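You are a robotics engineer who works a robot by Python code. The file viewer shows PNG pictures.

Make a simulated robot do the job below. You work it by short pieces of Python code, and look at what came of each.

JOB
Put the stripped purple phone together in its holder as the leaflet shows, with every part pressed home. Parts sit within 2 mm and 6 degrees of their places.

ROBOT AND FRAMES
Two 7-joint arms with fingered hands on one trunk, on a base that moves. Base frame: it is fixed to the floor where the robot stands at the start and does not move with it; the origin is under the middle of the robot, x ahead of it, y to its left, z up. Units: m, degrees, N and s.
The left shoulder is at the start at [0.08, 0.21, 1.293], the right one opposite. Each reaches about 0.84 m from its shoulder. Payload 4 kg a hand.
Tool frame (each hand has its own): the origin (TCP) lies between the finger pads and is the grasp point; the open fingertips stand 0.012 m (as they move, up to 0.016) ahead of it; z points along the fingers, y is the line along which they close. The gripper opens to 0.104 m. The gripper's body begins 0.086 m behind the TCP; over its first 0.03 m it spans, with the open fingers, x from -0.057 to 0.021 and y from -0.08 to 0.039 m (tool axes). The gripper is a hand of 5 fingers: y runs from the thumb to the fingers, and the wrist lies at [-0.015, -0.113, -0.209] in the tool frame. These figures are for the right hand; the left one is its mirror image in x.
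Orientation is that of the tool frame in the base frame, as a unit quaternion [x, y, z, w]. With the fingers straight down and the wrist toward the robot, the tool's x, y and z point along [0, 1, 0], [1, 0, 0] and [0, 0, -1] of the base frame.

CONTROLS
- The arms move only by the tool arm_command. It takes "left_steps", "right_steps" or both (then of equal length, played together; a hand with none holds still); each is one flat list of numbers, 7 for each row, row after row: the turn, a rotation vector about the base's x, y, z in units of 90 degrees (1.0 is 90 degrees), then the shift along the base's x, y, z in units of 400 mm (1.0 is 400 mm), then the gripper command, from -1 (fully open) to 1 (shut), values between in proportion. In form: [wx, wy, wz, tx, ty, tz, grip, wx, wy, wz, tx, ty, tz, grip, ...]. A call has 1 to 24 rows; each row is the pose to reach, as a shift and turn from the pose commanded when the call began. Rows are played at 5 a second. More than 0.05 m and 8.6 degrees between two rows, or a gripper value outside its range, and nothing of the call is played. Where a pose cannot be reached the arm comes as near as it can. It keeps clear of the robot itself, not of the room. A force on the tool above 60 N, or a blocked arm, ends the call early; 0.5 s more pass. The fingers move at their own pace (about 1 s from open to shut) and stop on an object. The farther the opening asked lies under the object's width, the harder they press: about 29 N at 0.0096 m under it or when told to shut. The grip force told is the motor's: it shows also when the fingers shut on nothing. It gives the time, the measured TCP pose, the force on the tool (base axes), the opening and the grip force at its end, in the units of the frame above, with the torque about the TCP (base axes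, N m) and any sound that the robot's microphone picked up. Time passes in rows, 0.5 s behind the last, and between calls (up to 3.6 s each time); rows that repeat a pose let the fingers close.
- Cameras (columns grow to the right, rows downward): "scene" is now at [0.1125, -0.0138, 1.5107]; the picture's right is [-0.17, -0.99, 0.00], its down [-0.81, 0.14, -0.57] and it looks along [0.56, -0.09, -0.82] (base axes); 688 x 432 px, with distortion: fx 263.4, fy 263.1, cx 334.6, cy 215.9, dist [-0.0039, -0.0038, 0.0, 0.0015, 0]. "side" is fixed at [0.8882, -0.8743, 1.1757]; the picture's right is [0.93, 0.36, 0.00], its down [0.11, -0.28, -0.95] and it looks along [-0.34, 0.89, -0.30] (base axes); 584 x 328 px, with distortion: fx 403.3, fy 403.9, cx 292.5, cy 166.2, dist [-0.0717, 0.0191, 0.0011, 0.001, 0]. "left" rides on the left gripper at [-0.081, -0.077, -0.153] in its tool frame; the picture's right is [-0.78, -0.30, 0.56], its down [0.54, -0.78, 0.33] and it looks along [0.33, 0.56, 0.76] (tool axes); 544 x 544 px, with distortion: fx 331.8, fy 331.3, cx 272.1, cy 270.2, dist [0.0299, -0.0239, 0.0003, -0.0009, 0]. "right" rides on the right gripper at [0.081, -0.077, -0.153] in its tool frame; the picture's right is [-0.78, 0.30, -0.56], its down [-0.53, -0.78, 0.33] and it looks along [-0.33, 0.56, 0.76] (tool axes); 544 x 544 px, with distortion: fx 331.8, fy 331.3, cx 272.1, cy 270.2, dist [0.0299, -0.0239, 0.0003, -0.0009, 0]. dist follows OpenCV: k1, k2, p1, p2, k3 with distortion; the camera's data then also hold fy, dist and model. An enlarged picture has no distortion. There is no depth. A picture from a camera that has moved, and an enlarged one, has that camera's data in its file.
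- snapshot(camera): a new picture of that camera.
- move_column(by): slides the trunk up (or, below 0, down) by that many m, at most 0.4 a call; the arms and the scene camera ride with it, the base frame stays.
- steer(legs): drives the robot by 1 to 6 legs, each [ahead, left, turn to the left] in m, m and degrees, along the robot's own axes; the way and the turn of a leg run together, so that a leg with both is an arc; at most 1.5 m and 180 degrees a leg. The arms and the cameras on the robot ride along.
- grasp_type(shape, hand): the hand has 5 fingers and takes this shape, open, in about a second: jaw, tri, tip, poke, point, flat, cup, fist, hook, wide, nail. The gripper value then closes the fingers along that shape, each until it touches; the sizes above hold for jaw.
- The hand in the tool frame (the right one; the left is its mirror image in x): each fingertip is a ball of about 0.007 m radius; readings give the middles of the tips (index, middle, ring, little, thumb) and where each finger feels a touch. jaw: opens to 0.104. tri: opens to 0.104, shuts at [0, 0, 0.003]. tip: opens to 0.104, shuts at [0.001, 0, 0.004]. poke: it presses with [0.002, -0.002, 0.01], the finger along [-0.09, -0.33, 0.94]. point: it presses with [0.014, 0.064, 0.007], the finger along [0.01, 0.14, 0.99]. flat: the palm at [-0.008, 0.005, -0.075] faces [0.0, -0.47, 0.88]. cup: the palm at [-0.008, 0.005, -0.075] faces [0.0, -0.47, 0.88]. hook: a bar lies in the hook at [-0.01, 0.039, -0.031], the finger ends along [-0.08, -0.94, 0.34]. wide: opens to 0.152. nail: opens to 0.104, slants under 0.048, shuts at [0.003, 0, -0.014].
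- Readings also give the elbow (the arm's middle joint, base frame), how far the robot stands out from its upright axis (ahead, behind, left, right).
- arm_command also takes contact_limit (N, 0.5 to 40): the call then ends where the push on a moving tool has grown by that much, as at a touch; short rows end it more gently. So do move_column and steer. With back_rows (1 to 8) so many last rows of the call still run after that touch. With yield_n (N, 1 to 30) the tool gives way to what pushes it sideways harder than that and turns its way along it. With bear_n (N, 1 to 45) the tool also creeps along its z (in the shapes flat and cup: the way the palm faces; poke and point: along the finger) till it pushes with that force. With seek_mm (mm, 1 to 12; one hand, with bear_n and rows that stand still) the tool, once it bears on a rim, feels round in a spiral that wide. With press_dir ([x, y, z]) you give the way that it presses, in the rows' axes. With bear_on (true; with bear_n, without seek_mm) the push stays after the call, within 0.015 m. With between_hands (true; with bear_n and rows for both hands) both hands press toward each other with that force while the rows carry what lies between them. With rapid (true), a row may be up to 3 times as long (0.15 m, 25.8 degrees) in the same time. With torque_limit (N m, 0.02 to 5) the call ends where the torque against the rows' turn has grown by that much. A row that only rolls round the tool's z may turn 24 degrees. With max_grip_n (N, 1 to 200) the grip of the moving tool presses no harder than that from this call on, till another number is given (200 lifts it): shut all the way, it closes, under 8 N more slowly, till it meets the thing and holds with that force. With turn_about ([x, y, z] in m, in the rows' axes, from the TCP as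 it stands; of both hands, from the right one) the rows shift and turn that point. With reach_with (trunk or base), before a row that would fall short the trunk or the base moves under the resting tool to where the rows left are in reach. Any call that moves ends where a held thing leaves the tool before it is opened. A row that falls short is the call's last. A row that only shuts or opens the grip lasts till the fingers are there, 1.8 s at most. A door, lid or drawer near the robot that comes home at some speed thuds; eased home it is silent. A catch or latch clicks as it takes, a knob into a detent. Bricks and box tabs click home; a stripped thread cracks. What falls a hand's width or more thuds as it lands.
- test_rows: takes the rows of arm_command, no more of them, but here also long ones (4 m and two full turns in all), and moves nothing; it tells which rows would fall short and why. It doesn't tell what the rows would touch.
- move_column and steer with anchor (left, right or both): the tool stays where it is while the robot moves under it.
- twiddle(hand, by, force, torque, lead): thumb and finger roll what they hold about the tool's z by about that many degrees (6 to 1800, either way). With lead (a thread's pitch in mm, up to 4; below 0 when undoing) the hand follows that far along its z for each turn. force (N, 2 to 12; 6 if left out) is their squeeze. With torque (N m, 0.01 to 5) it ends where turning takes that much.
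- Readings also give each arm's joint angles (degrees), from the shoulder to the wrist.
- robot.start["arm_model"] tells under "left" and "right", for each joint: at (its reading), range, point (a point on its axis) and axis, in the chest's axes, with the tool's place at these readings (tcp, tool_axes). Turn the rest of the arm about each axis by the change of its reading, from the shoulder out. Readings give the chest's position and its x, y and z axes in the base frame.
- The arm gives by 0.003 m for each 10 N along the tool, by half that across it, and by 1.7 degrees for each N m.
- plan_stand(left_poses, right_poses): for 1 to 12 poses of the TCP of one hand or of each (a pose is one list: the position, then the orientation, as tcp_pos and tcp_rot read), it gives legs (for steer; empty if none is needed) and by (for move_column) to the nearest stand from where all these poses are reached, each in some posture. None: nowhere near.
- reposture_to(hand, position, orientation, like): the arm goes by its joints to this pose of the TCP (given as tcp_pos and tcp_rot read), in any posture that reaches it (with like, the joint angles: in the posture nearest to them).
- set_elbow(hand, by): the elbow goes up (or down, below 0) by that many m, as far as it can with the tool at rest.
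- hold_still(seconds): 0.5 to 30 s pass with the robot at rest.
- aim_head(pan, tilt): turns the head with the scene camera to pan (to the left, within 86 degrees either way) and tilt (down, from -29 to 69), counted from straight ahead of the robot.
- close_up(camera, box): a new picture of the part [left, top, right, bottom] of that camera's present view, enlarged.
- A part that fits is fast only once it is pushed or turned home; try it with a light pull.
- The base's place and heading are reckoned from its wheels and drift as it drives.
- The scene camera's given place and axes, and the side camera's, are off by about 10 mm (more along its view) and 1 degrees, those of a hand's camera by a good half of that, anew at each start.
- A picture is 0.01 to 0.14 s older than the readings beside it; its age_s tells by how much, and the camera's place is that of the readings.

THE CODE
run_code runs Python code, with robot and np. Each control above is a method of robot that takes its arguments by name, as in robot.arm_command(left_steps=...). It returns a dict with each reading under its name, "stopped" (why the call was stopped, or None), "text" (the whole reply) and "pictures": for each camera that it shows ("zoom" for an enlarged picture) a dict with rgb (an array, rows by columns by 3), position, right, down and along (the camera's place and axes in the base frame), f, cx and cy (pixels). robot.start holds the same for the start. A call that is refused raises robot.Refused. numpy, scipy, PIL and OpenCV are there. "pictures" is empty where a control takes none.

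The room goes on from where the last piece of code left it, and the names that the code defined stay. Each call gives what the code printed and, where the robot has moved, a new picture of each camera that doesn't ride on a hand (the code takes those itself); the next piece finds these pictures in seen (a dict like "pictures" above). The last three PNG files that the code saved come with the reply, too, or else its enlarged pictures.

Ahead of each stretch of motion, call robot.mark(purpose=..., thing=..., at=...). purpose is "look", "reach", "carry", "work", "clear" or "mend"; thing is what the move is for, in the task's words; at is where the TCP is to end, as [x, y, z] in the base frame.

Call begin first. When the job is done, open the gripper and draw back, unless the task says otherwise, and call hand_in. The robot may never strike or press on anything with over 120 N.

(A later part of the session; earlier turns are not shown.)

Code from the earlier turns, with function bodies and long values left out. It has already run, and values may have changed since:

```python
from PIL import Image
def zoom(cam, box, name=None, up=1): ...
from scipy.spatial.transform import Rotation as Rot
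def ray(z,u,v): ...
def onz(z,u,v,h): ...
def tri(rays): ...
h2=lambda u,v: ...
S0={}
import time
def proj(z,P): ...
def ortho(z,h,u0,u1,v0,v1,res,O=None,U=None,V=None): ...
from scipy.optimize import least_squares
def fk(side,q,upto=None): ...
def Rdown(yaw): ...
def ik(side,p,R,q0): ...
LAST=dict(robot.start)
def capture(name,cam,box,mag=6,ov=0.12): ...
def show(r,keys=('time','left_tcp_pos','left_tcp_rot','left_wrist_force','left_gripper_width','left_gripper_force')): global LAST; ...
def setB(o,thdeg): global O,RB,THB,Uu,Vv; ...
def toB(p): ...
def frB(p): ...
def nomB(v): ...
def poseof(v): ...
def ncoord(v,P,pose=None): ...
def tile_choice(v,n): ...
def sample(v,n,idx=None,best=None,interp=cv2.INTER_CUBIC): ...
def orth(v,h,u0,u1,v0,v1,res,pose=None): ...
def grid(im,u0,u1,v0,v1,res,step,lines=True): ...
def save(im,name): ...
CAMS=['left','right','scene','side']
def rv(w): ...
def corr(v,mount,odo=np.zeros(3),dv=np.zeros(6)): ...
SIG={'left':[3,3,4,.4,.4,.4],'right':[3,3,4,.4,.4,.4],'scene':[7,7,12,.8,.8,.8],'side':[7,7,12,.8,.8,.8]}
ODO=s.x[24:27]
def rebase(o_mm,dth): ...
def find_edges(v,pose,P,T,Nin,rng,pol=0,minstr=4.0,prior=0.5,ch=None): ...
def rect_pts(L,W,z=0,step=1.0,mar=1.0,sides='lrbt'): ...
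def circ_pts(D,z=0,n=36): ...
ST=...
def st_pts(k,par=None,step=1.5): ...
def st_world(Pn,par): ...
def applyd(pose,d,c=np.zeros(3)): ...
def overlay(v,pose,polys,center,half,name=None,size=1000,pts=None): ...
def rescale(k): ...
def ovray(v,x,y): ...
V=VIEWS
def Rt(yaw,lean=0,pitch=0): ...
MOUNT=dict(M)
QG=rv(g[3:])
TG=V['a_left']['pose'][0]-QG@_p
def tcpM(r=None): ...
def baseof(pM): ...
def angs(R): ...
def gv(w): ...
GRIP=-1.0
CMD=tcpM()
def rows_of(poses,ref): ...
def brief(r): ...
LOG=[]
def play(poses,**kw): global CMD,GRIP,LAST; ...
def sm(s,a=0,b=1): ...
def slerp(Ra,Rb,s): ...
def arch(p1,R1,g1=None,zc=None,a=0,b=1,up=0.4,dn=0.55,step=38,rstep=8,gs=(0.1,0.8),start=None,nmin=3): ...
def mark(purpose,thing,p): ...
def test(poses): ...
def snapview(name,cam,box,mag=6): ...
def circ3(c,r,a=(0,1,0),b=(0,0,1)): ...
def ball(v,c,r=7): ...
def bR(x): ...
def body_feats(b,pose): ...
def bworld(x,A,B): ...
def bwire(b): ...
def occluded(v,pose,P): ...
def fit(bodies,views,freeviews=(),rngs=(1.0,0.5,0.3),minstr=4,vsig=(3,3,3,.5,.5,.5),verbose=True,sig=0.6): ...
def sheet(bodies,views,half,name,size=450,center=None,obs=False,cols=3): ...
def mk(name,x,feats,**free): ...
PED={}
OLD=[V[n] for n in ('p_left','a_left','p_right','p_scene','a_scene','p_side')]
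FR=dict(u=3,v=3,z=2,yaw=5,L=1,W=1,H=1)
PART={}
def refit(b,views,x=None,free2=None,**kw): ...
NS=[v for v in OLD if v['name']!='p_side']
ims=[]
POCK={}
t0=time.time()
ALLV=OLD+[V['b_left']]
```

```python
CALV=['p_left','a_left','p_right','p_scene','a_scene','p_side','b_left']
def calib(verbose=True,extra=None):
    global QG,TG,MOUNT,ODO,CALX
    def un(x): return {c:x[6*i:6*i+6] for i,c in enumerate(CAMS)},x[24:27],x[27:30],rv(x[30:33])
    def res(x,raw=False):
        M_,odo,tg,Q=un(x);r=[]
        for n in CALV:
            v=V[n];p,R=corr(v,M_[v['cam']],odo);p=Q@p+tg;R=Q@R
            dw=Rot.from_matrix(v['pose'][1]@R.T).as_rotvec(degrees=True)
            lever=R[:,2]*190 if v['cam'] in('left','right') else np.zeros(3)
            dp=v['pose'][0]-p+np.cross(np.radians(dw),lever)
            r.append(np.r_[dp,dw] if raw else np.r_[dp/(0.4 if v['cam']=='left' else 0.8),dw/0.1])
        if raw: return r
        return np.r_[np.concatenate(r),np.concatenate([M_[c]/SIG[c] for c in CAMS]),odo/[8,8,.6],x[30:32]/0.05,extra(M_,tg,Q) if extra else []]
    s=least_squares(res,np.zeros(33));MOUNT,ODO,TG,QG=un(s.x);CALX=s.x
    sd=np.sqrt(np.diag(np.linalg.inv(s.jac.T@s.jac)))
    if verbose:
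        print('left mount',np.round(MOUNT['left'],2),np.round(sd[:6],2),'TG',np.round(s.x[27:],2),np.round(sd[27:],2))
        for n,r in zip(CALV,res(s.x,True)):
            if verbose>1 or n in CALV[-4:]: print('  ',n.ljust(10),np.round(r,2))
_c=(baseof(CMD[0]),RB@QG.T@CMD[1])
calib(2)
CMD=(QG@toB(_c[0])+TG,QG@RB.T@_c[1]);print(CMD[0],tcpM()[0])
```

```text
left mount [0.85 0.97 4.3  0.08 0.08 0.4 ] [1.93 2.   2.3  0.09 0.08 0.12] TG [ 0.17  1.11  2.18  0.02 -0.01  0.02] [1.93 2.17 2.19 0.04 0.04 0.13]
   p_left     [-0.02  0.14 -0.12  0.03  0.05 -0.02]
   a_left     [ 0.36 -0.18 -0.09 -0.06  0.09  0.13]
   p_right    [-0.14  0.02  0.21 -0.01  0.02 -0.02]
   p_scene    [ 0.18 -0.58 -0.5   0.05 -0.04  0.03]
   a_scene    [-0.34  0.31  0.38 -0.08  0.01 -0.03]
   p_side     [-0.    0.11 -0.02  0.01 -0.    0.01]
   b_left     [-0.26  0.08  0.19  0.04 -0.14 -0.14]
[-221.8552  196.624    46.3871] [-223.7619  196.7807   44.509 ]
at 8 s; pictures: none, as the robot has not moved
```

```python
def play(poses,**kw):
    global CMD,GRIP,LAST
    r=robot.arm_command(left_steps=rows_of(poses,CMD),**kw);LAST=r
    GRIP=poses[-1][2];CMD=tcpM(r)
    LOG.append((poses[-1],{k:x for k,x in r.items() if k!='pictures'},kw))
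    brief(r);print('    err',np.round(CMD[0]-poses[-1][0],2),np.round(Rot.from_matrix(CMD[1]@poses[-1][1].T).as_rotvec(degrees=True),2))
    return r
def shape(sh):
    global LAST,GRIP,CMD
    LAST=robot.grasp_type(shape=sh,hand='left');GRIP=-1.0;CMD=tcpM();brief(LAST)
def tipsM(r=None):
    r=r or LAST;p,R=tcpM(r);return p+np.array(r['left_fingertips'])*1000@R.T
def boxfor(cam,pts,pad,pose=None):
    """native pixel box round 3D points"""
    if pose is None:
        if cam=='side': pose=V['p_side']['pose']
        else:
            s_=robot.snapshot(camera=cam)['pictures'][cam]
            R=np.array([s_['right'],s_['down'],s_['along']]).T
            p,R=corr(dict(name='x',cam=cam,p=np.array(s_['position']),R=R),MOUNT[cam]);pose=(QG@p+TG,QG@R)
    K=(robot.start['pictures'][cam] if cam in('scene','side') else S0[cam])
    z=dict(K);z['position']=pose[0];z['right'],z['down'],z['along']=pose[1].T
    pts=np.array(pts,float).reshape(-1,3);px=proj(z,pts);d=np.mean((pts-pose[0])@pose[1][:,2]);m=pad/d*K['f']
    return [px[:,0].min()-m,px[:,1].min()-m,px[:,0].max()+m,px[:,1].max()+m]
def look(name,cam,pts,pad,mag=6):
    v=snapview(name,cam,boxfor(cam,pts,pad),mag);t=tipsM();v['occ']=[(t[0],8.5),(t[4],9.5)];return v
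mark('reach','loudspeaker',[-223.5,201.1,24])
shape('tip')
r=play(arch([-223.5,201.1,24],Rt(2.6,6),gv(33),nmin=5,gs=(0,0.8)))
t=tipsM();print(t)
vl=look('c_left','left',[t[0],t[4],PART['speaker']['x'][:3]],16);vs=look('c_side','side',[t[0]+[0,0,20],t[4],PART['speaker']['x'][:3]],20)
for v,f in ((vs,'a.png'),(vl,'b.png')):
    overlay(v,v['pose'],[(ball(v,t[i]),(0,255,0)) for i in (0,4)]+bwire(PART['speaker']),CMD[0]+[0,0,-5],45,f,1200)
```

```text
t=9.2 stop: None | tcp [-223.82  196.7    44.21] ang [ 0.22  5.93 -0.28] F [ 0.3 -0.4  0.3] w 99.1 gf 0.0 idx [-0.4 56.2  3.3] th [ -1.4 -57.7   1.7]
t=10.7 stop: None | tcp [-221.17  200.11   25.91] ang [2.6  5.68 0.1 ] F [-1.1  0.3  0.2] w 36.2 gf 0.1 idx [-1.1 21.   2.3] th [  0.1 -21.    1.9]
   > left joints allow a turn about the tool's z of: [100.0, -120.0]
    err [ 2.33 -0.99  1.91] [ 0.11 -0.32 -0.01]
[[-221.2511  221.1289   23.5499]
 [-224.7017  195.4563   75.2148]
 [-239.5264  192.7676   84.7353]
 [-250.2162  189.8706   91.2326]
 [-220.5083  179.1188   23.993 ]]
at 11 s; pictures: scene, side, a.png, b.png
```

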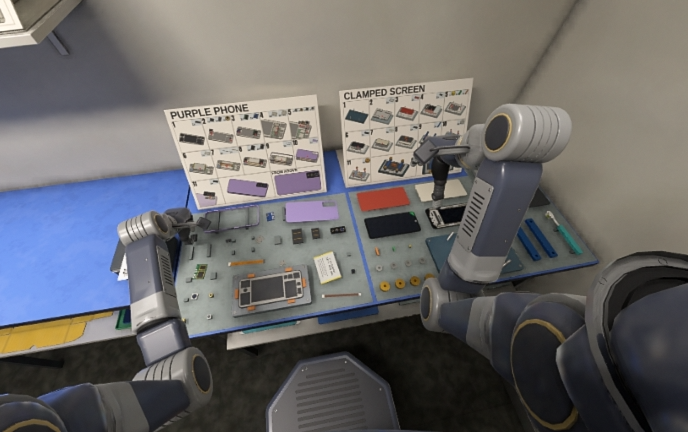

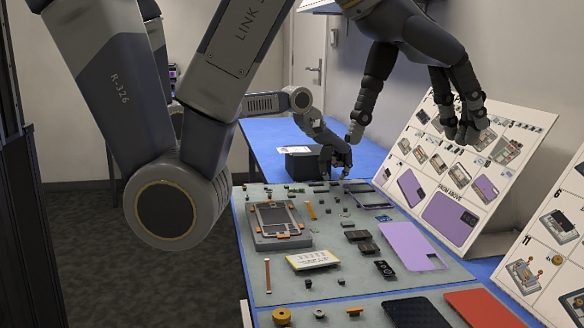

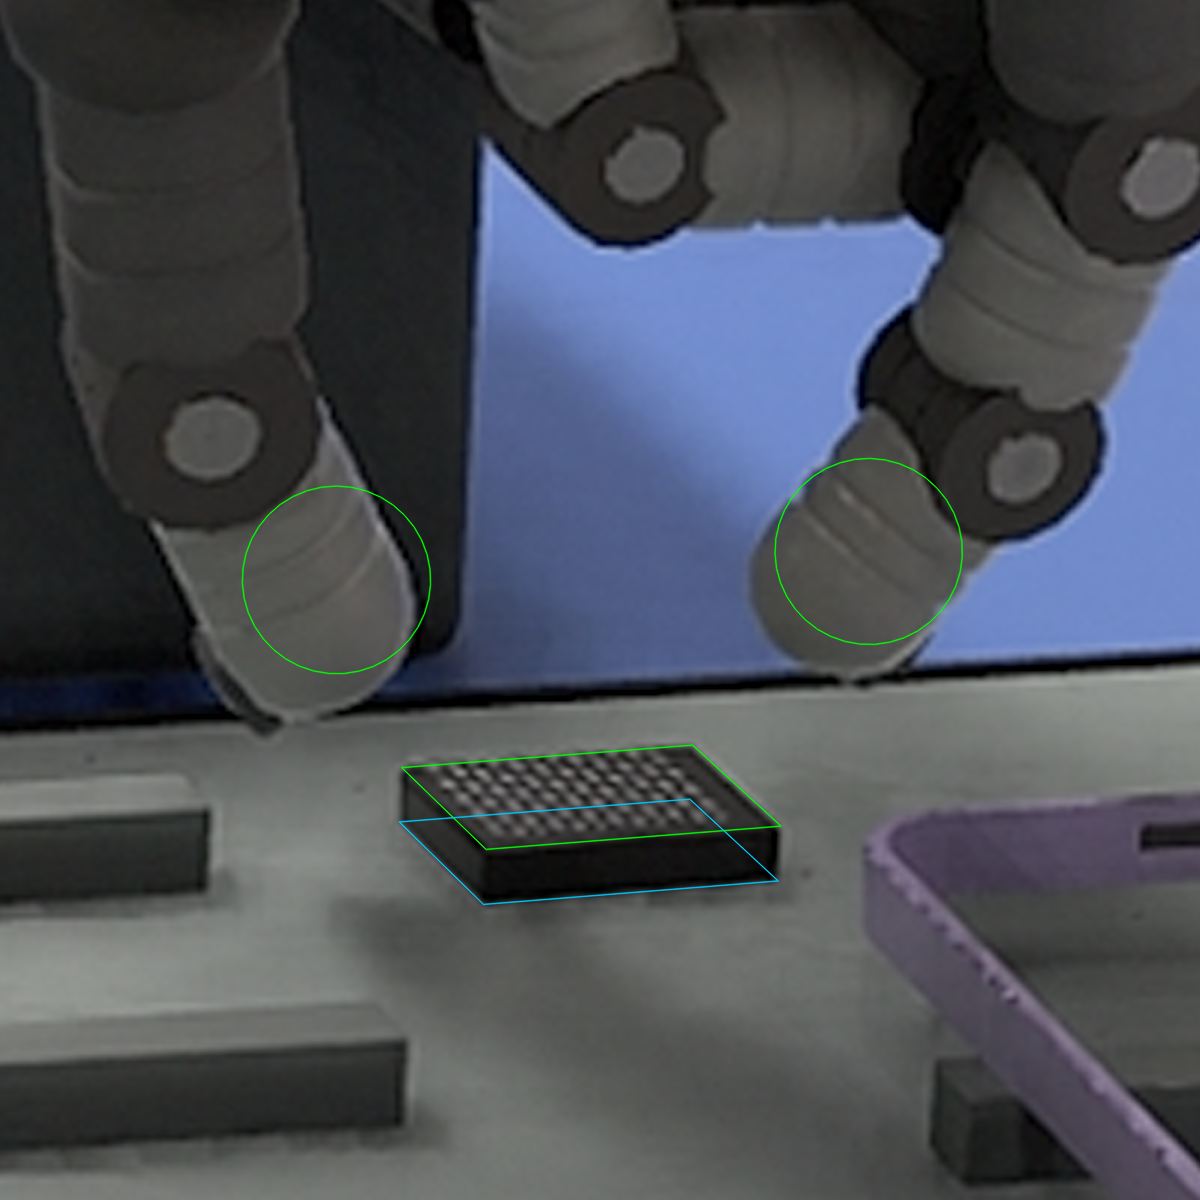

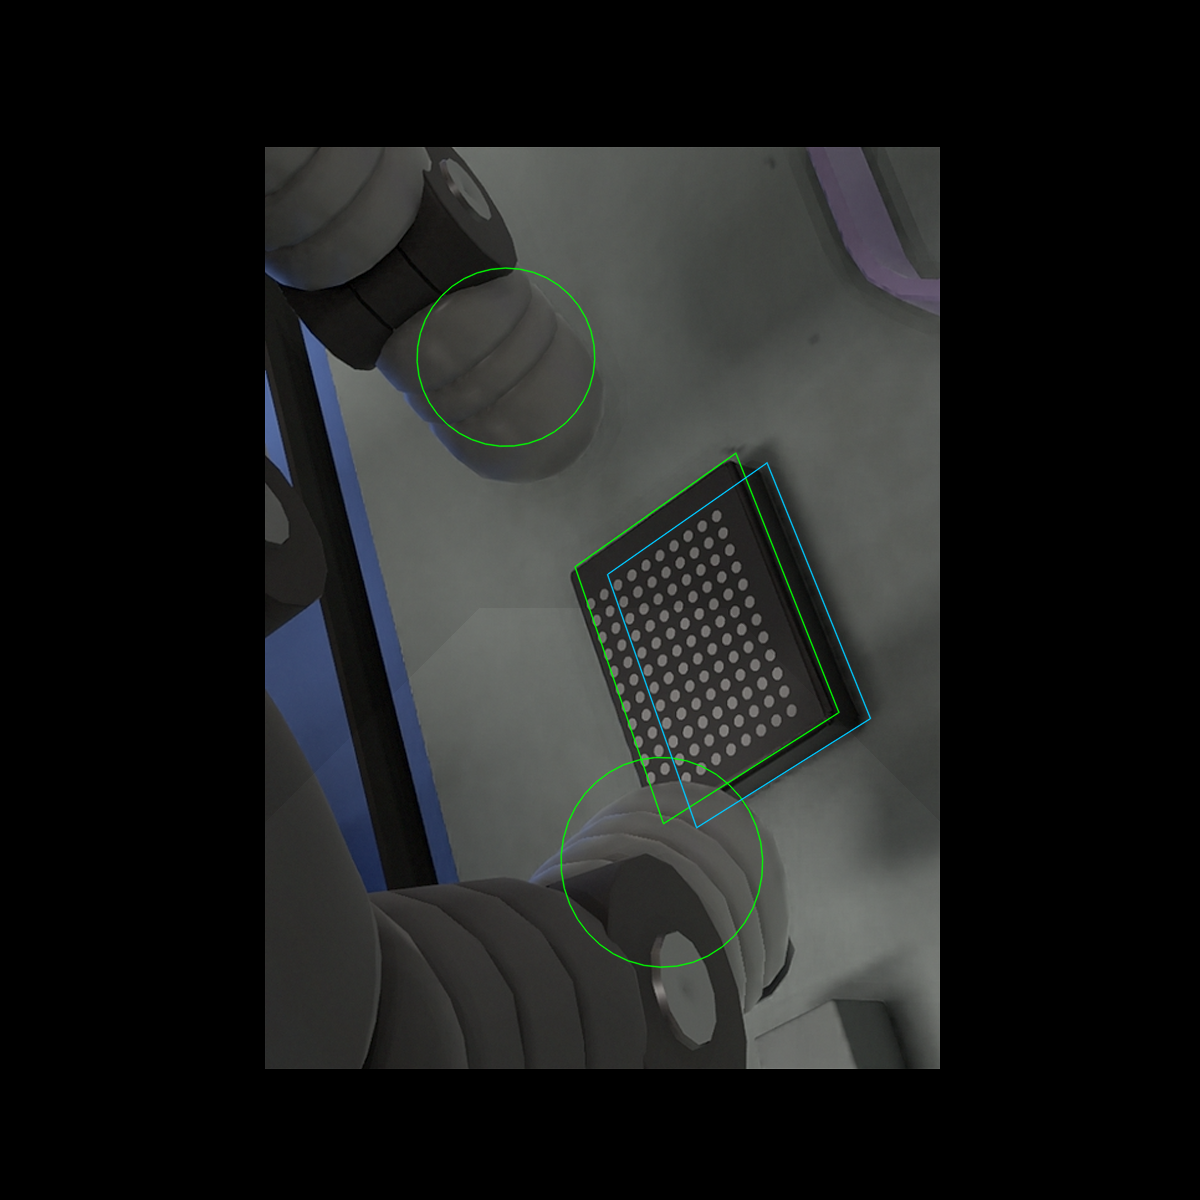

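```python
for ps_,r_,kw in LOG: print(r_['time'],r_['chest position'],r_['chest axes'][2],r_['left_joint angles'],r_['left_tcp_pos'],r_['left_tcp_rot'])
def hold(s=0.5):
    global LAST,CMD
    LAST=robot.hold_still(seconds=s);brief(LAST);return LAST
r=hold(0.5);print(r['chest position'],r['chest axes'][2],r['left_joint angles'])
```

```text
8.3 [0.3403, -0.4463, 1.2929] [0.0019, 0.0013, 1.0] [13.5, 19.3, 4.3, 77.1, 4.9, -59.5, -20.2] [0.6235, 0.1305, 0.8448] [0.468, 0.882, 0.022, -0.047]
10.7 [0.3403, -0.4463, 1.2929] [0.0019, 0.0013, 1.0] [12.6, 18.8, 4.4, 73.9, 2.9, -55.4, -16.7] [0.6277, 0.1302, 0.8262] [0.45, 0.892, 0.023, -0.044]
t=11.2 stop: None | tcp [-221.31  200.08   26.11] ang [2.6  5.68 0.1 ] F [-0.2  0.  -0.5] w 33.5 gf 0.1 idx [-0.3 23.3  5. ] th [  0.  -24.2   3.3]
   > left_mean force: [0.09, -0.14, 0.17]
[0.3403, -0.4463, 1.2929] [0.0019, 0.0013, 1.0] [12.6, 18.8, 4.4, 73.9, 2.9, -55.4, -16.7]
at 11 s; pictures: scene, side
```

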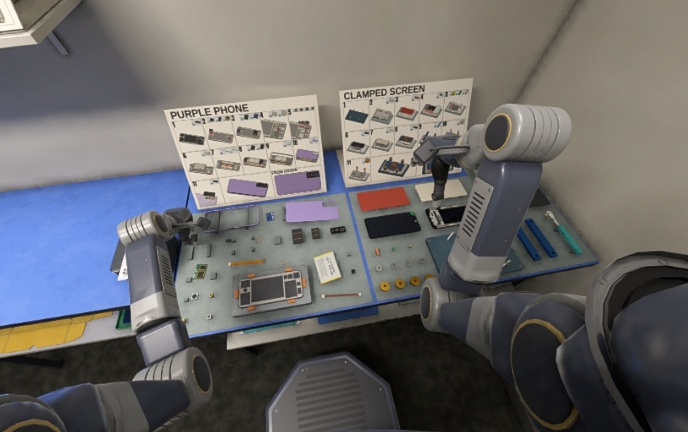

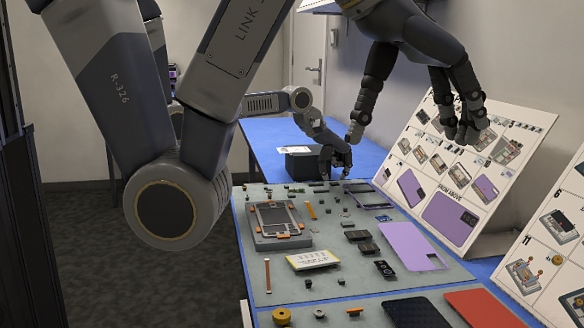

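```python
_bf=body_feats
def body_feats(b,pose):
    out=_bf(b,pose);x=np.array(b['x'],float)
    for kind,o in b['feats']:
        if kind=='ball':
            d=x[:3]-pose[0];d/=np.linalg.norm(d);a=np.cross(d,[0,0,1]);a/=np.linalg.norm(a);c=np.cross(d,a)
            t=np.linspace(0,2*np.pi,72,endpoint=False)[:,None];E=np.cos(t)*a+np.sin(t)*c;T=-np.sin(t)*a+np.cos(t)*c
            k=(E@np.array(o['axis'])>o.get('min',-0.05))&(E@np.array(o['dorsal'])<0.35)
            out.append((0*E[k],0.5*E[k],T[k],-E[k],0,None))
    return out
t=tipsM();p,R=tcpM()
vl=look('c_left','left',[t[0],t[4],PART['speaker']['x'][:3],[-176,150,0],[-120,175,0]],16);vs=look('c_side','side',[t[0]+[0,0,20],t[4],PART['speaker']['x'][:3]],20)
for b in list(PED.values())+list(PART.values())+list(POCK.values()): b['free']={}
fit(list(PED.values())+list(PART.values()),[vl],[vl],rngs=(1.5,0.7,0.3),minstr=2,sig=1)
CALV.append('c_left')
vl['occ']=[];vs['occ']=[]
def tipbodies(t,R,sl=35):
    s_,c_=np.sin(np.radians(sl)),np.cos(np.radians(sl))
    return [mk('idx',list(t[0])+[0,0,0,14,14,14],[('ball',dict(axis=R@[0,-s_,c_],dorsal=R@[0,c_,s_]))],u=3,v=3,z=3),
            mk('thumb',list(t[4])+[0,0,0,16,16,16],[('ball',dict(axis=R@[0,s_,c_],dorsal=R@[0,-c_,s_]))],u=3,v=3,z=3)]
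tb=tipbodies(t+[0,0,-1.5],R)
fit(tb,[vl,vs],rngs=(2.5,1.5,0.8,0.5),minstr=1.5,sig=3)
print('meas-read',[np.round(np.array(b['x'][:3])-t[i],2) for b,i in zip(tb,(0,4))])
for v,f in ((vs,'a.png'),(vl,'b.png')):
    overlay(v,v['pose'],[(ball(v,b['x'][:3],b['x'][6]/2),(0,255,0)) for b in tb]+bwire(PART['speaker']),CMD[0]+[0,0,-8],38,f,1100,np.concatenate(v['obs']))
```

```text
view c_left [ 0.46 -0.49  0.59  0.09 -0.15 -0.12] sd [0.15 0.2  0.07 0.07 0.05 0.01] inl 251/271 med 0.38
idx      [-223.67  222.07   19.92    0.      0.      0.     14.     14.     14.  ] sd [0.46 0.39 0.65] c_left:24/0.68 c_side:23/0.44
thumb    [-221.16  174.76   21.06    0.      0.      0.     16.     16.     16.  ] sd [0.42 0.25 0.62] c_left:16/0.95 c_side:21/0.19
meas-read [array([-1.12, -1.28, -1.23]), array([-0.62, -1.13, -1.73])]
at 11 s; pictures: a.png, b.png
```

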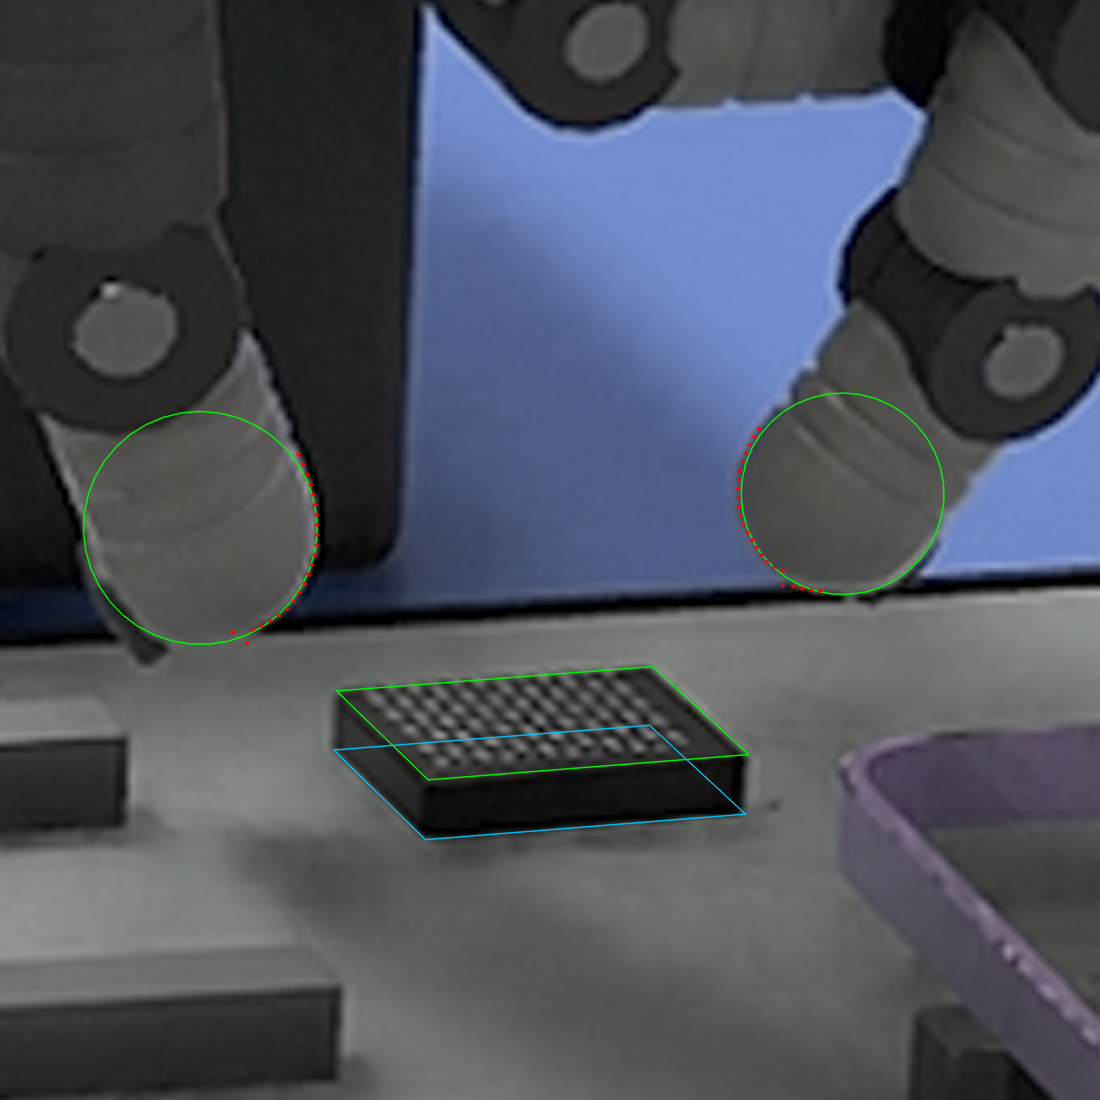

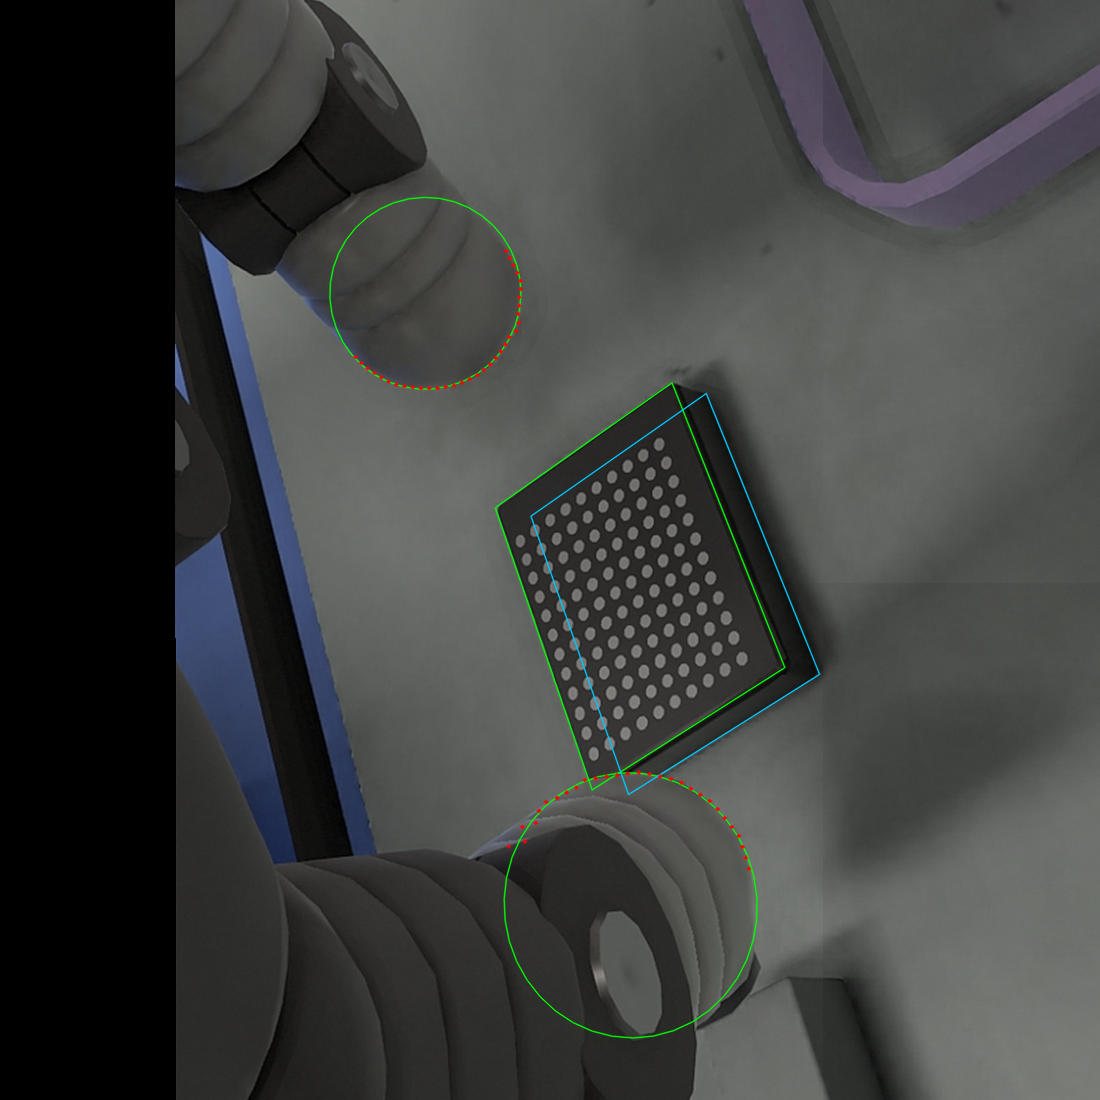

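```python
TIPOBS=[]
def addtips(tb,r=None):
    r=r or LAST;pB=toB(r['left_tcp_pos']);R=RB.T@Rot.from_quat(r['left_tcp_rot']).as_matrix();ft=np.array(r['left_fingertips'])*1000
    for b,i in zip(tb,(0,4)): TIPOBS.append((pB+R@ft[i],np.array(b['x'][:3])))
addtips(tb)
def tipextra(M_,tg,Q): return np.concatenate([(Q@a+tg-b)/0.5 for a,b in TIPOBS])
def recal(vb=1):
    global CMD
    calib(vb,tipextra);CMD=tcpM()
recal();print(CMD[0],tipsM()[[0,4]])
mark('reach','loudspeaker',[-223.6,203.6,11])
r=play(arch([-223.6,203.6,16],Rt(2.6,6),gv(28),nmin=4,b=0.8,gs=(0,0.6)));print(tipsM()[[0,4]])
```

```text
left mount [ 0.31 -0.8   3.29  0.13  0.11  0.41] [0.48 0.54 0.41 0.08 0.07 0.1 ] TG [-0.58  0.02  0.72  0.03 -0.02  0.04] [0.5  0.54 0.41 0.04 0.04 0.11]
   a_scene    [-0.34  0.38  0.36 -0.08  0.01 -0.02]
   p_side     [-0.    0.12 -0.    0.01 -0.    0.01]
   b_left     [-0.65  0.14  0.11  0.02 -0.09 -0.1 ]
   c_left     [ 0.71 -0.07  0.45  0.07 -0.11 -0.09]
[-222.1168  198.9321   24.6531] [[-223.3705  222.2087   19.6923]
 [-221.344   174.7486   21.3232]]
t=12.4 stop: None | tcp [-224.52  201.99   15.05] ang [2.71 6.29 0.06] F [ 0.7 -0.4 -0.6] w 24.8 gf 0.0 idx [ 0.  22.   4.6] th [  0.1 -21.5   3.4]
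   > left joints allow a turn about the tool's z of: [90.0, -120.0]
    err [-0.92 -1.61 -0.95] [0.05 0.29 0.11]
[[-226.0607  223.951    10.5051]
 [-223.9742  180.4998   11.6623]]
at 12 s; pictures: scene, side
```

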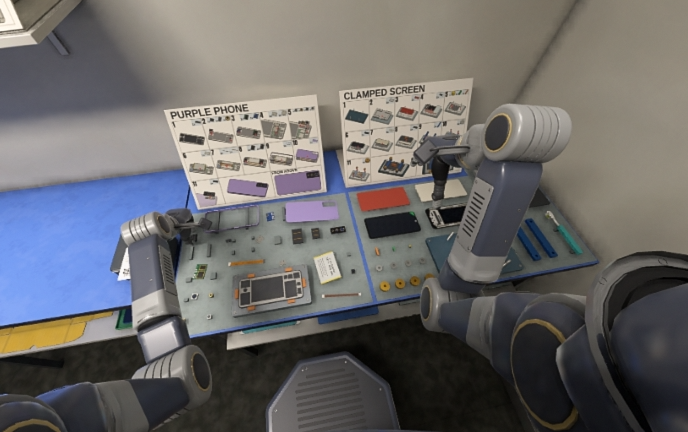

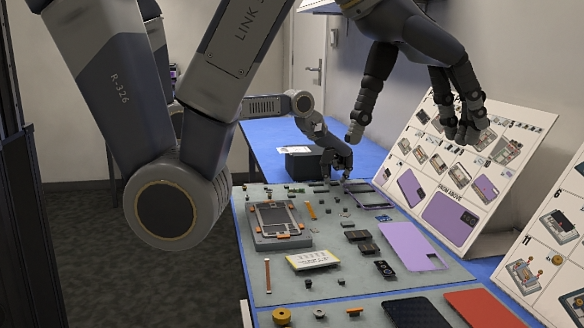

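```python
for ps_,r_,kw in LOG: print(r_['time'],r_['chest position'],r_['right_tcp_pos'],r_['left_joint angles'])
def C0est():
    ts=[];Rs=[]
    for v in V.values():
        if v['cam']=='left':
            r=v['read'];R=Rot.from_quat(r['left_tcp_rot']).as_matrix();ts.append(R.T@(v['p']-np.array(r['left_tcp_pos']))*1000);Rs.append(R.T@v['R'])
    return np.mean(ts,0),Rot.from_matrix(np.array(Rs)).mean().as_matrix(),np.array(ts)
C0t,C0R,_=C0est();print(C0t,_)
def tcp_true(v):
    p,R=v['pose'];m=MOUNT['left'];Rn=R@rv(m[3:]).T;pn=p-Rn@m[:3];Rt_=Rn@C0R.T
    return pn-Rt_@C0t,Rt_
def statics(skip=()): 
    L=list(PED.values())+[b for k,b in PART.items() if k not in skip and not b.get('gone')]+[b for b in POCK.values() if not b.get('gone')]
    return [dict(b,free={}) for b in L]
def locate(v,skip=(),rngs=(2,1,0.5,0.3),add=True):
    fit(statics(skip),[v],[v],rngs=rngs,minstr=2,sig=1,vsig=(1.5,1.5,1.5,.25,.25,.25))
    if add and v['name'] not in CALV: CALV.append(v['name'])
    p,R=tcp_true(v);pr,Rr=tcpM(v['read']);print('   true tcp',np.round(p,2),np.round(angs(R),2),' read-true',np.round(pr-p,2),np.round(angs(Rr)-angs(R),2));return p,R
t=tipsM()
vl=look('d_left','left',[t[0],t[4],PART['speaker']['x'][:3],[-176,150,0],[-120,175,0]],16);vs=look('d_side','side',[t[0]+[0,0,20],t[4],PART['speaker']['x'][:3]],20)
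for n in ('a_left','b_left','c_left'): print(n,tcp_true(V[n])[0],angs(tcp_true(V[n])[1]),tcpM(V[n]['read'])[0])
p,R=locate(vl)
t=p+np.array(LAST['left_fingertips'])*1000@R.T;print(t[[0,4]])
for v,f in ((vs,'a.png'),(vl,'b.png')):
    overlay(v,v['pose'],[(ball(v,t[0],7),(0,255,0)),(ball(v,t[4],8),(0,255,0))]+bwire(PART['speaker']),CMD[0]+[0,0,-8],38,f,1000)
```

```text
8.3 [0.3403, -0.4463, 1.2929] [0.8523, -0.4351, 1.0812] [13.5, 19.3, 4.3, 77.1, 4.9, -59.5, -20.2]
10.7 [0.3403, -0.4463, 1.2929] [0.8524, -0.4351, 1.0812] [12.6, 18.8, 4.4, 73.9, 2.9, -55.4, -16.7]
12.4 [0.3403, -0.4463, 1.2929] [0.8523, -0.4351, 1.0812] [12.6, 19.6, 4.3, 71.3, 2.5, -53.3, -16.8]
[ -82.1337  -77.0891 -152.4323] [[ -82.4     -76.2    -153.2   ]
 [ -81.7714  -76.6923 -152.0429]
 [ -81.7714  -76.6923 -152.0429]
 [ -83.0595  -77.9403 -152.9195]
 [ -81.6659  -77.9206 -151.956 ]]
a_left [-35.8791  92.9281 244.235 ] [-0.6159  0.1731 -0.1126] [-36.2424  92.4032 244.9554]
b_left [-224.4811  195.0744   43.6983] [ 0.264   5.8418 -0.1196] [-224.5722  195.6297   43.0508]
c_left [-222.6265  197.4376   24.7862] [2.6101 5.7946 0.0119] [-222.1168  198.9321   24.6531]
view d_left [ 1.   -0.35  0.14  0.04 -0.07 -0.07] sd [0.12 0.16 0.06 0.06 0.04 0.01] inl 251/270 med 0.45
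   true tcp [-225.03  202.12   15.8 ] [2.62 6.26 0.07]  read-true [ 0.52 -0.13 -0.75] [ 0.1   0.03 -0.01]
[[-226.5368  224.0845   11.2566]
 [-224.5253  180.6297   12.4098]]
at 12 s; pictures: a.png, b.png
```

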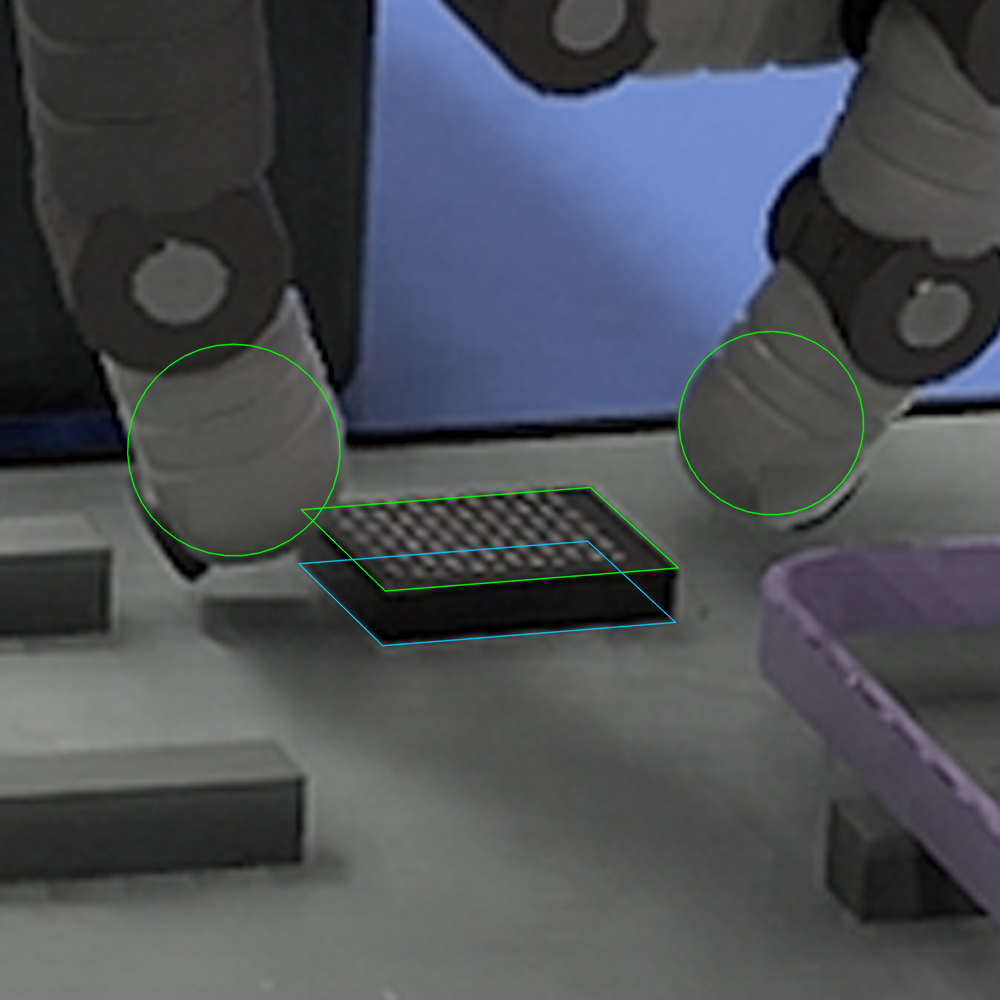

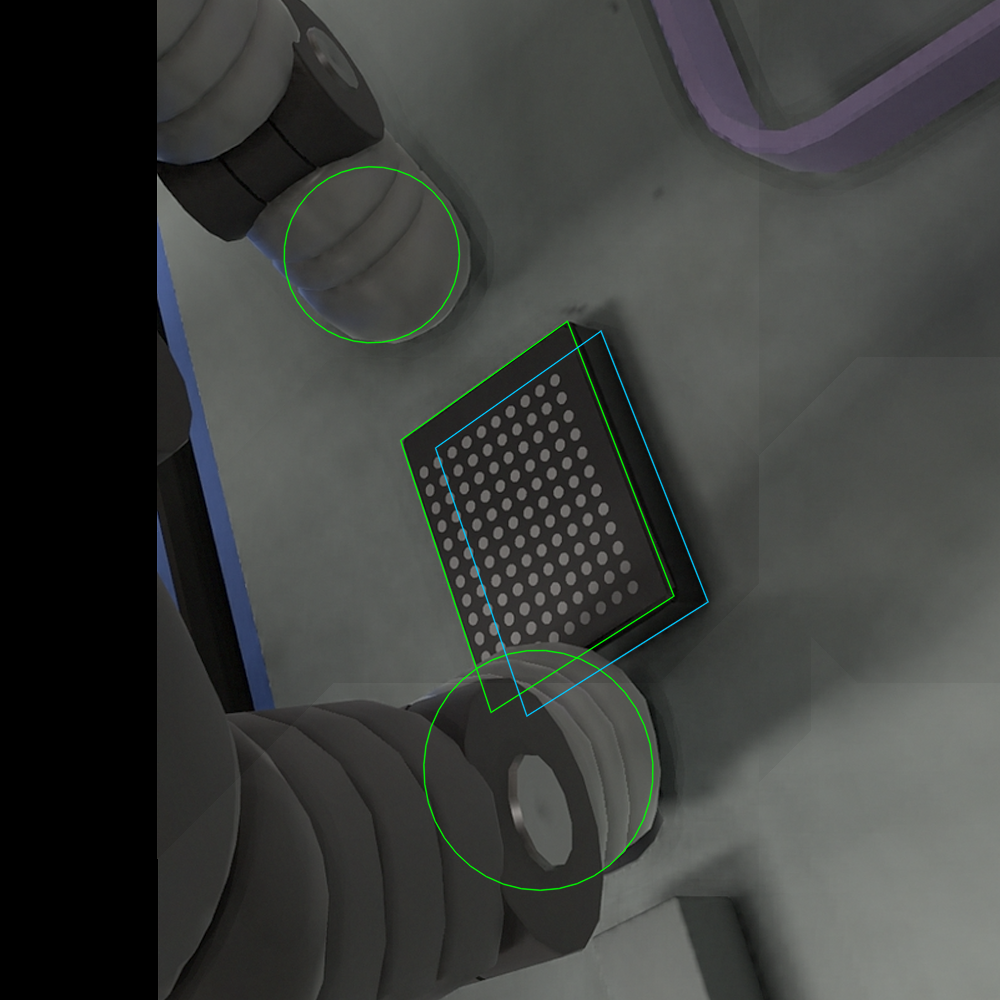

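```python
LV=['a_left','b_left','c_left','d_left']
TIP2=[('c_left',np.array(V['c_left']['read']['left_fingertips'])[[0,4]]*1000,np.array([b['x'][:3] for b in tb]))]
def recal(vb=1):
    global CT,CR,QG,TG,C0t,CMD
    def un(x): return x[:3],C0R@rv(x[3:6]),x[6:9],rv(x[9:12]),x[12:15]
    def res(x,raw=False):
        ct,cR,tg,Q,c0=un(x);r=[];T={}
        for n in LV:
            v=V[n];Rt_=v['pose'][1]@cR.T;pt=v['pose'][0]-Rt_@ct;T[n]=(pt,Rt_);rd=v['read']
            p1=Q@toB(rd['left_tcp_pos'])+tg;R1=Q@RB.T@Rot.from_quat(rd['left_tcp_rot']).as_matrix()
            pn,Rn=nomB(v);R2=Q@Rn@C0R.T;p2=Q@pn+tg-R2@c0
            e=np.r_[p1-pt,p2-pt,Rot.from_matrix(R1@Rt_.T).as_rotvec(degrees=True),Rot.from_matrix(R2@Rt_.T).as_rotvec(degrees=True)]
            r.append(e if raw else e/np.r_[[.55]*6,[.1]*6])
        if raw: return r
        for n,ft,ms in TIP2: r.append(((T[n][0]+ft@T[n][1].T-ms)/0.3).ravel())
        return np.r_[np.concatenate(r),(c0-[-81,-77,-153])/0.3,(ct-c0)/4,x[3:6]/.4,x[9:11]/.05,(x[11]-.04)/.15]
    s=least_squares(res,np.r_[-81,-77,-153,np.zeros(9),-81,-77,-153]);CT,CR,TG,QG,C0t=un(s.x)
    sd=np.sqrt(np.diag(np.linalg.inv(s.jac.T@s.jac)))
    if vb:
        print('ct',np.round(s.x[:6],2),np.round(sd[:6],2),'TG',np.round(s.x[6:12],2),np.round(sd[6:12],2))
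        for n,r in list(zip(LV,res(s.x,True)))[-4*vb:]: print('  ',n.ljust(10),np.round(r,2))
def tcp_true(v):
    R=v['pose'][1]@CR.T;return v['pose'][0]-R@CT,R
def left_guess(v):
    p1,R1=tcpM(v['read']);pn,Rn=nomB(v);R2=QG@Rn@C0R.T;p2=QG@pn+TG-R2@C0t
    R=slerp(R1,R2,.6);return (p1+p2)/2+R@CT,R@CR
def snapview(name,cam,box,mag=6):
    v=capture(name,cam,box,mag)
    if cam=='side': v['pose']=V['p_side']['pose']
    elif cam=='left': v['pose']=left_guess(v)
    else:
        p,R=corr(v,MOUNT[cam]);v['pose']=(QG@p+TG,QG@R)
    return v
def locate(v,skip=(),rngs=(2,1,0.5,0.3),add=True,extra=()):
    global CMD
    fit(statics(skip)+[dict(b,free={}) for b in extra],[v],[v],rngs=rngs,minstr=2,sig=1,vsig=(1,1,1,.15,.15,.15))
    if add and v['name'] not in LV: LV.append(v['name'])
    p,R=tcp_true(v);pr,Rr=tcpM(v['read']);print('   true tcp',np.round(p,2),np.round(angs(R),2),' read-true',np.round(pr-p,2),np.round(angs(Rr)-angs(R),2))
    CMD=(p,R);t=p+np.array(v['read']['left_fingertips'])*1000@R.T;v['occ']=[(t[0],8),(t[4],9)];v['tips']=t
    return p,R
recal();CMD=tcp_true(V['d_left']);print(CMD[0],CMD[0]+np.array(LAST['left_fingertips'])[[0,4]]*1000@CMD[1].T)
def line(d,n,g=None,dyaw=0,hold_=0):
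    p0,Ra=CMD;g0=GRIP;g=g0 if g is None else g
    L=[(p0+np.array(d,float)*i/n,rv([0,0,dyaw*i/n])@Ra,g) for i in range(1,n+1)]
    return L+L[-1:]*hold_
p0=CMD[0].copy();R_=CMD[1]
ps_=[(p0+[0.5,1.2,-1.0],R_,GRIP)]+[(p0+[0.5,1.2,-1.0-1.0*i],R_,GRIP) for i in range(1,6)]
r=play(ps_,contact_limit=2.0)
```

```text
ct [ -80.9   -76.32 -150.18    0.21    0.16    0.4 ] [0.28 0.29 0.24 0.07 0.06 0.09] TG [-0.32  1.34  0.86  0.    0.03  0.08] [0.42 0.44 0.36 0.05 0.04 0.09]
   a_left     [-0.55 -0.56  0.96  0.51  0.17  0.07  0.04 -0.01 -0.06  0.1  -0.15 -0.18]
   b_left     [-0.49  0.28 -0.25  1.16 -0.4  -0.13 -0.14  0.06 -0.03 -0.02  0.07  0.09]
   c_left     [ 0.16  1.2   0.26 -0.16 -0.18 -0.44  0.11 -0.14 -0.02 -0.06  0.09  0.07]
   d_left     [ 0.15 -0.43 -0.35 -0.78 -0.08 -0.13  0.    0.01  0.09 -0.03  0.05  0.06]
[-224.5561  203.5731   15.6389] [[-226.0854  225.5286   11.0811]
 [-224.0295  182.0765   12.2566]]
t=13.8 stop: stopped in row 5 (left hand): the force on the tool changed by as much as was asked; the commanded pose now lies on the row's line, as far along as the tool got | tcp [-223.76  204.63   12.39] ang [ 2.75  6.44 -0.01] F [ 0.2  0.3 -0.1] w 25.9 gf 0.0 idx [ 0.  22.   4.6] th [  0.1 -21.5   3.4]
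   > left joints allow a turn about the tool's z of: [90.0, -110.0]
   > stopped in row 5 (left hand): the force on the tool changed by as much as was asked; the commanded pose now lies on the row's line, as far along as the tool got
    err [ 0.29 -0.14  2.75] [-0.05  0.11  0.09]
at 14 s; pictures: scene, side
```

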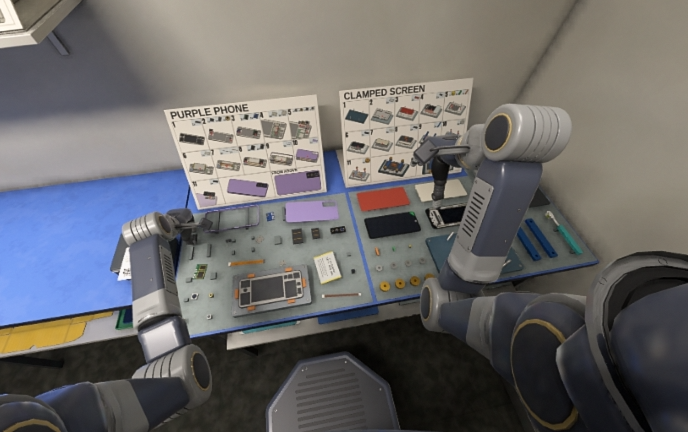

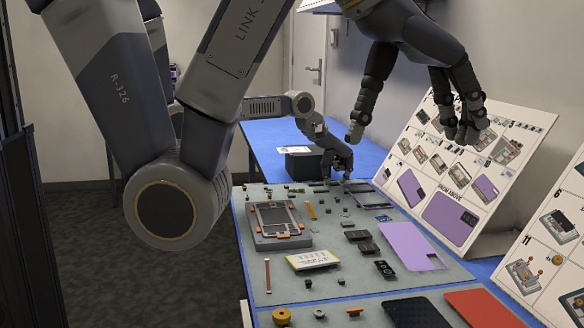

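```python
def both(tag,body,pts=(),pad=16,half=32,side=True,loc=True,skip=(),fname=True,size=1000):
    t=tipsM();c=np.array(body['x'][:3])
    vl=look(tag+'_left','left',[t[0],t[4],c]+list(pts),pad)
    vs=look(tag+'_side','side',[t[0]+[0,0,10],t[4]+[0,0,10],c],pad) if side else None
    if loc: locate(vl,skip=skip)
    if vs is not None: vs['occ']=vl['occ']
    return vl,vs
def pics(vl,vs,bodies,half=32,center=None,size=1000,obs=False,tips=True):
    t=vl.get('tips',tipsM())
    for v,f in ((vs,'a.png'),(vl,'b.png')):
        if v is None: continue
        L=[(ball(v,t[0],7),(255,0,255)),(ball(v,t[4],8),(255,0,255))] if tips else []
        overlay(v,v['pose'],L+sum([bwire(b) for b in bodies],[]),bodies[0]['x'][:3] if center is None else center,half,f,size,np.concatenate(v['obs']) if obs and v.get('obs') else None)
sp=PART['speaker']
vl,vs=both('e',sp,[[-176,150,0],[-120,175,0]],skip=['speaker'])
print(vl['tips'][[0,4]])
sp['free']=dict(u=2,v=2,yaw=3,z=.3);fit([sp],[vl,vs],rngs=(1.5,.6,.3))
pics(vl,vs,[sp])
```

```text
view e_left [-0.6  -0.46  0.81  0.02 -0.07 -0.1 ] sd [0.11 0.32 0.08 0.12 0.04 0.02] inl 140/170 med 0.33
   true tcp [-223.96  204.65   13.28] [2.67 6.3  0.07]  read-true [ 0.19 -0.02 -0.89] [ 0.08  0.14 -0.09]
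[[-225.4823  226.6128    8.7356]
 [-223.4278  183.1599    9.8831]]
speaker  [-224.07  201.03    4.28   92.95    0.      0.     23.54   18.53    4.38] sd [0.04 0.03 0.12 0.05] e_left:63/0.26 e_side:108/0.18
at 14 s; pictures: a.png, b.png
```

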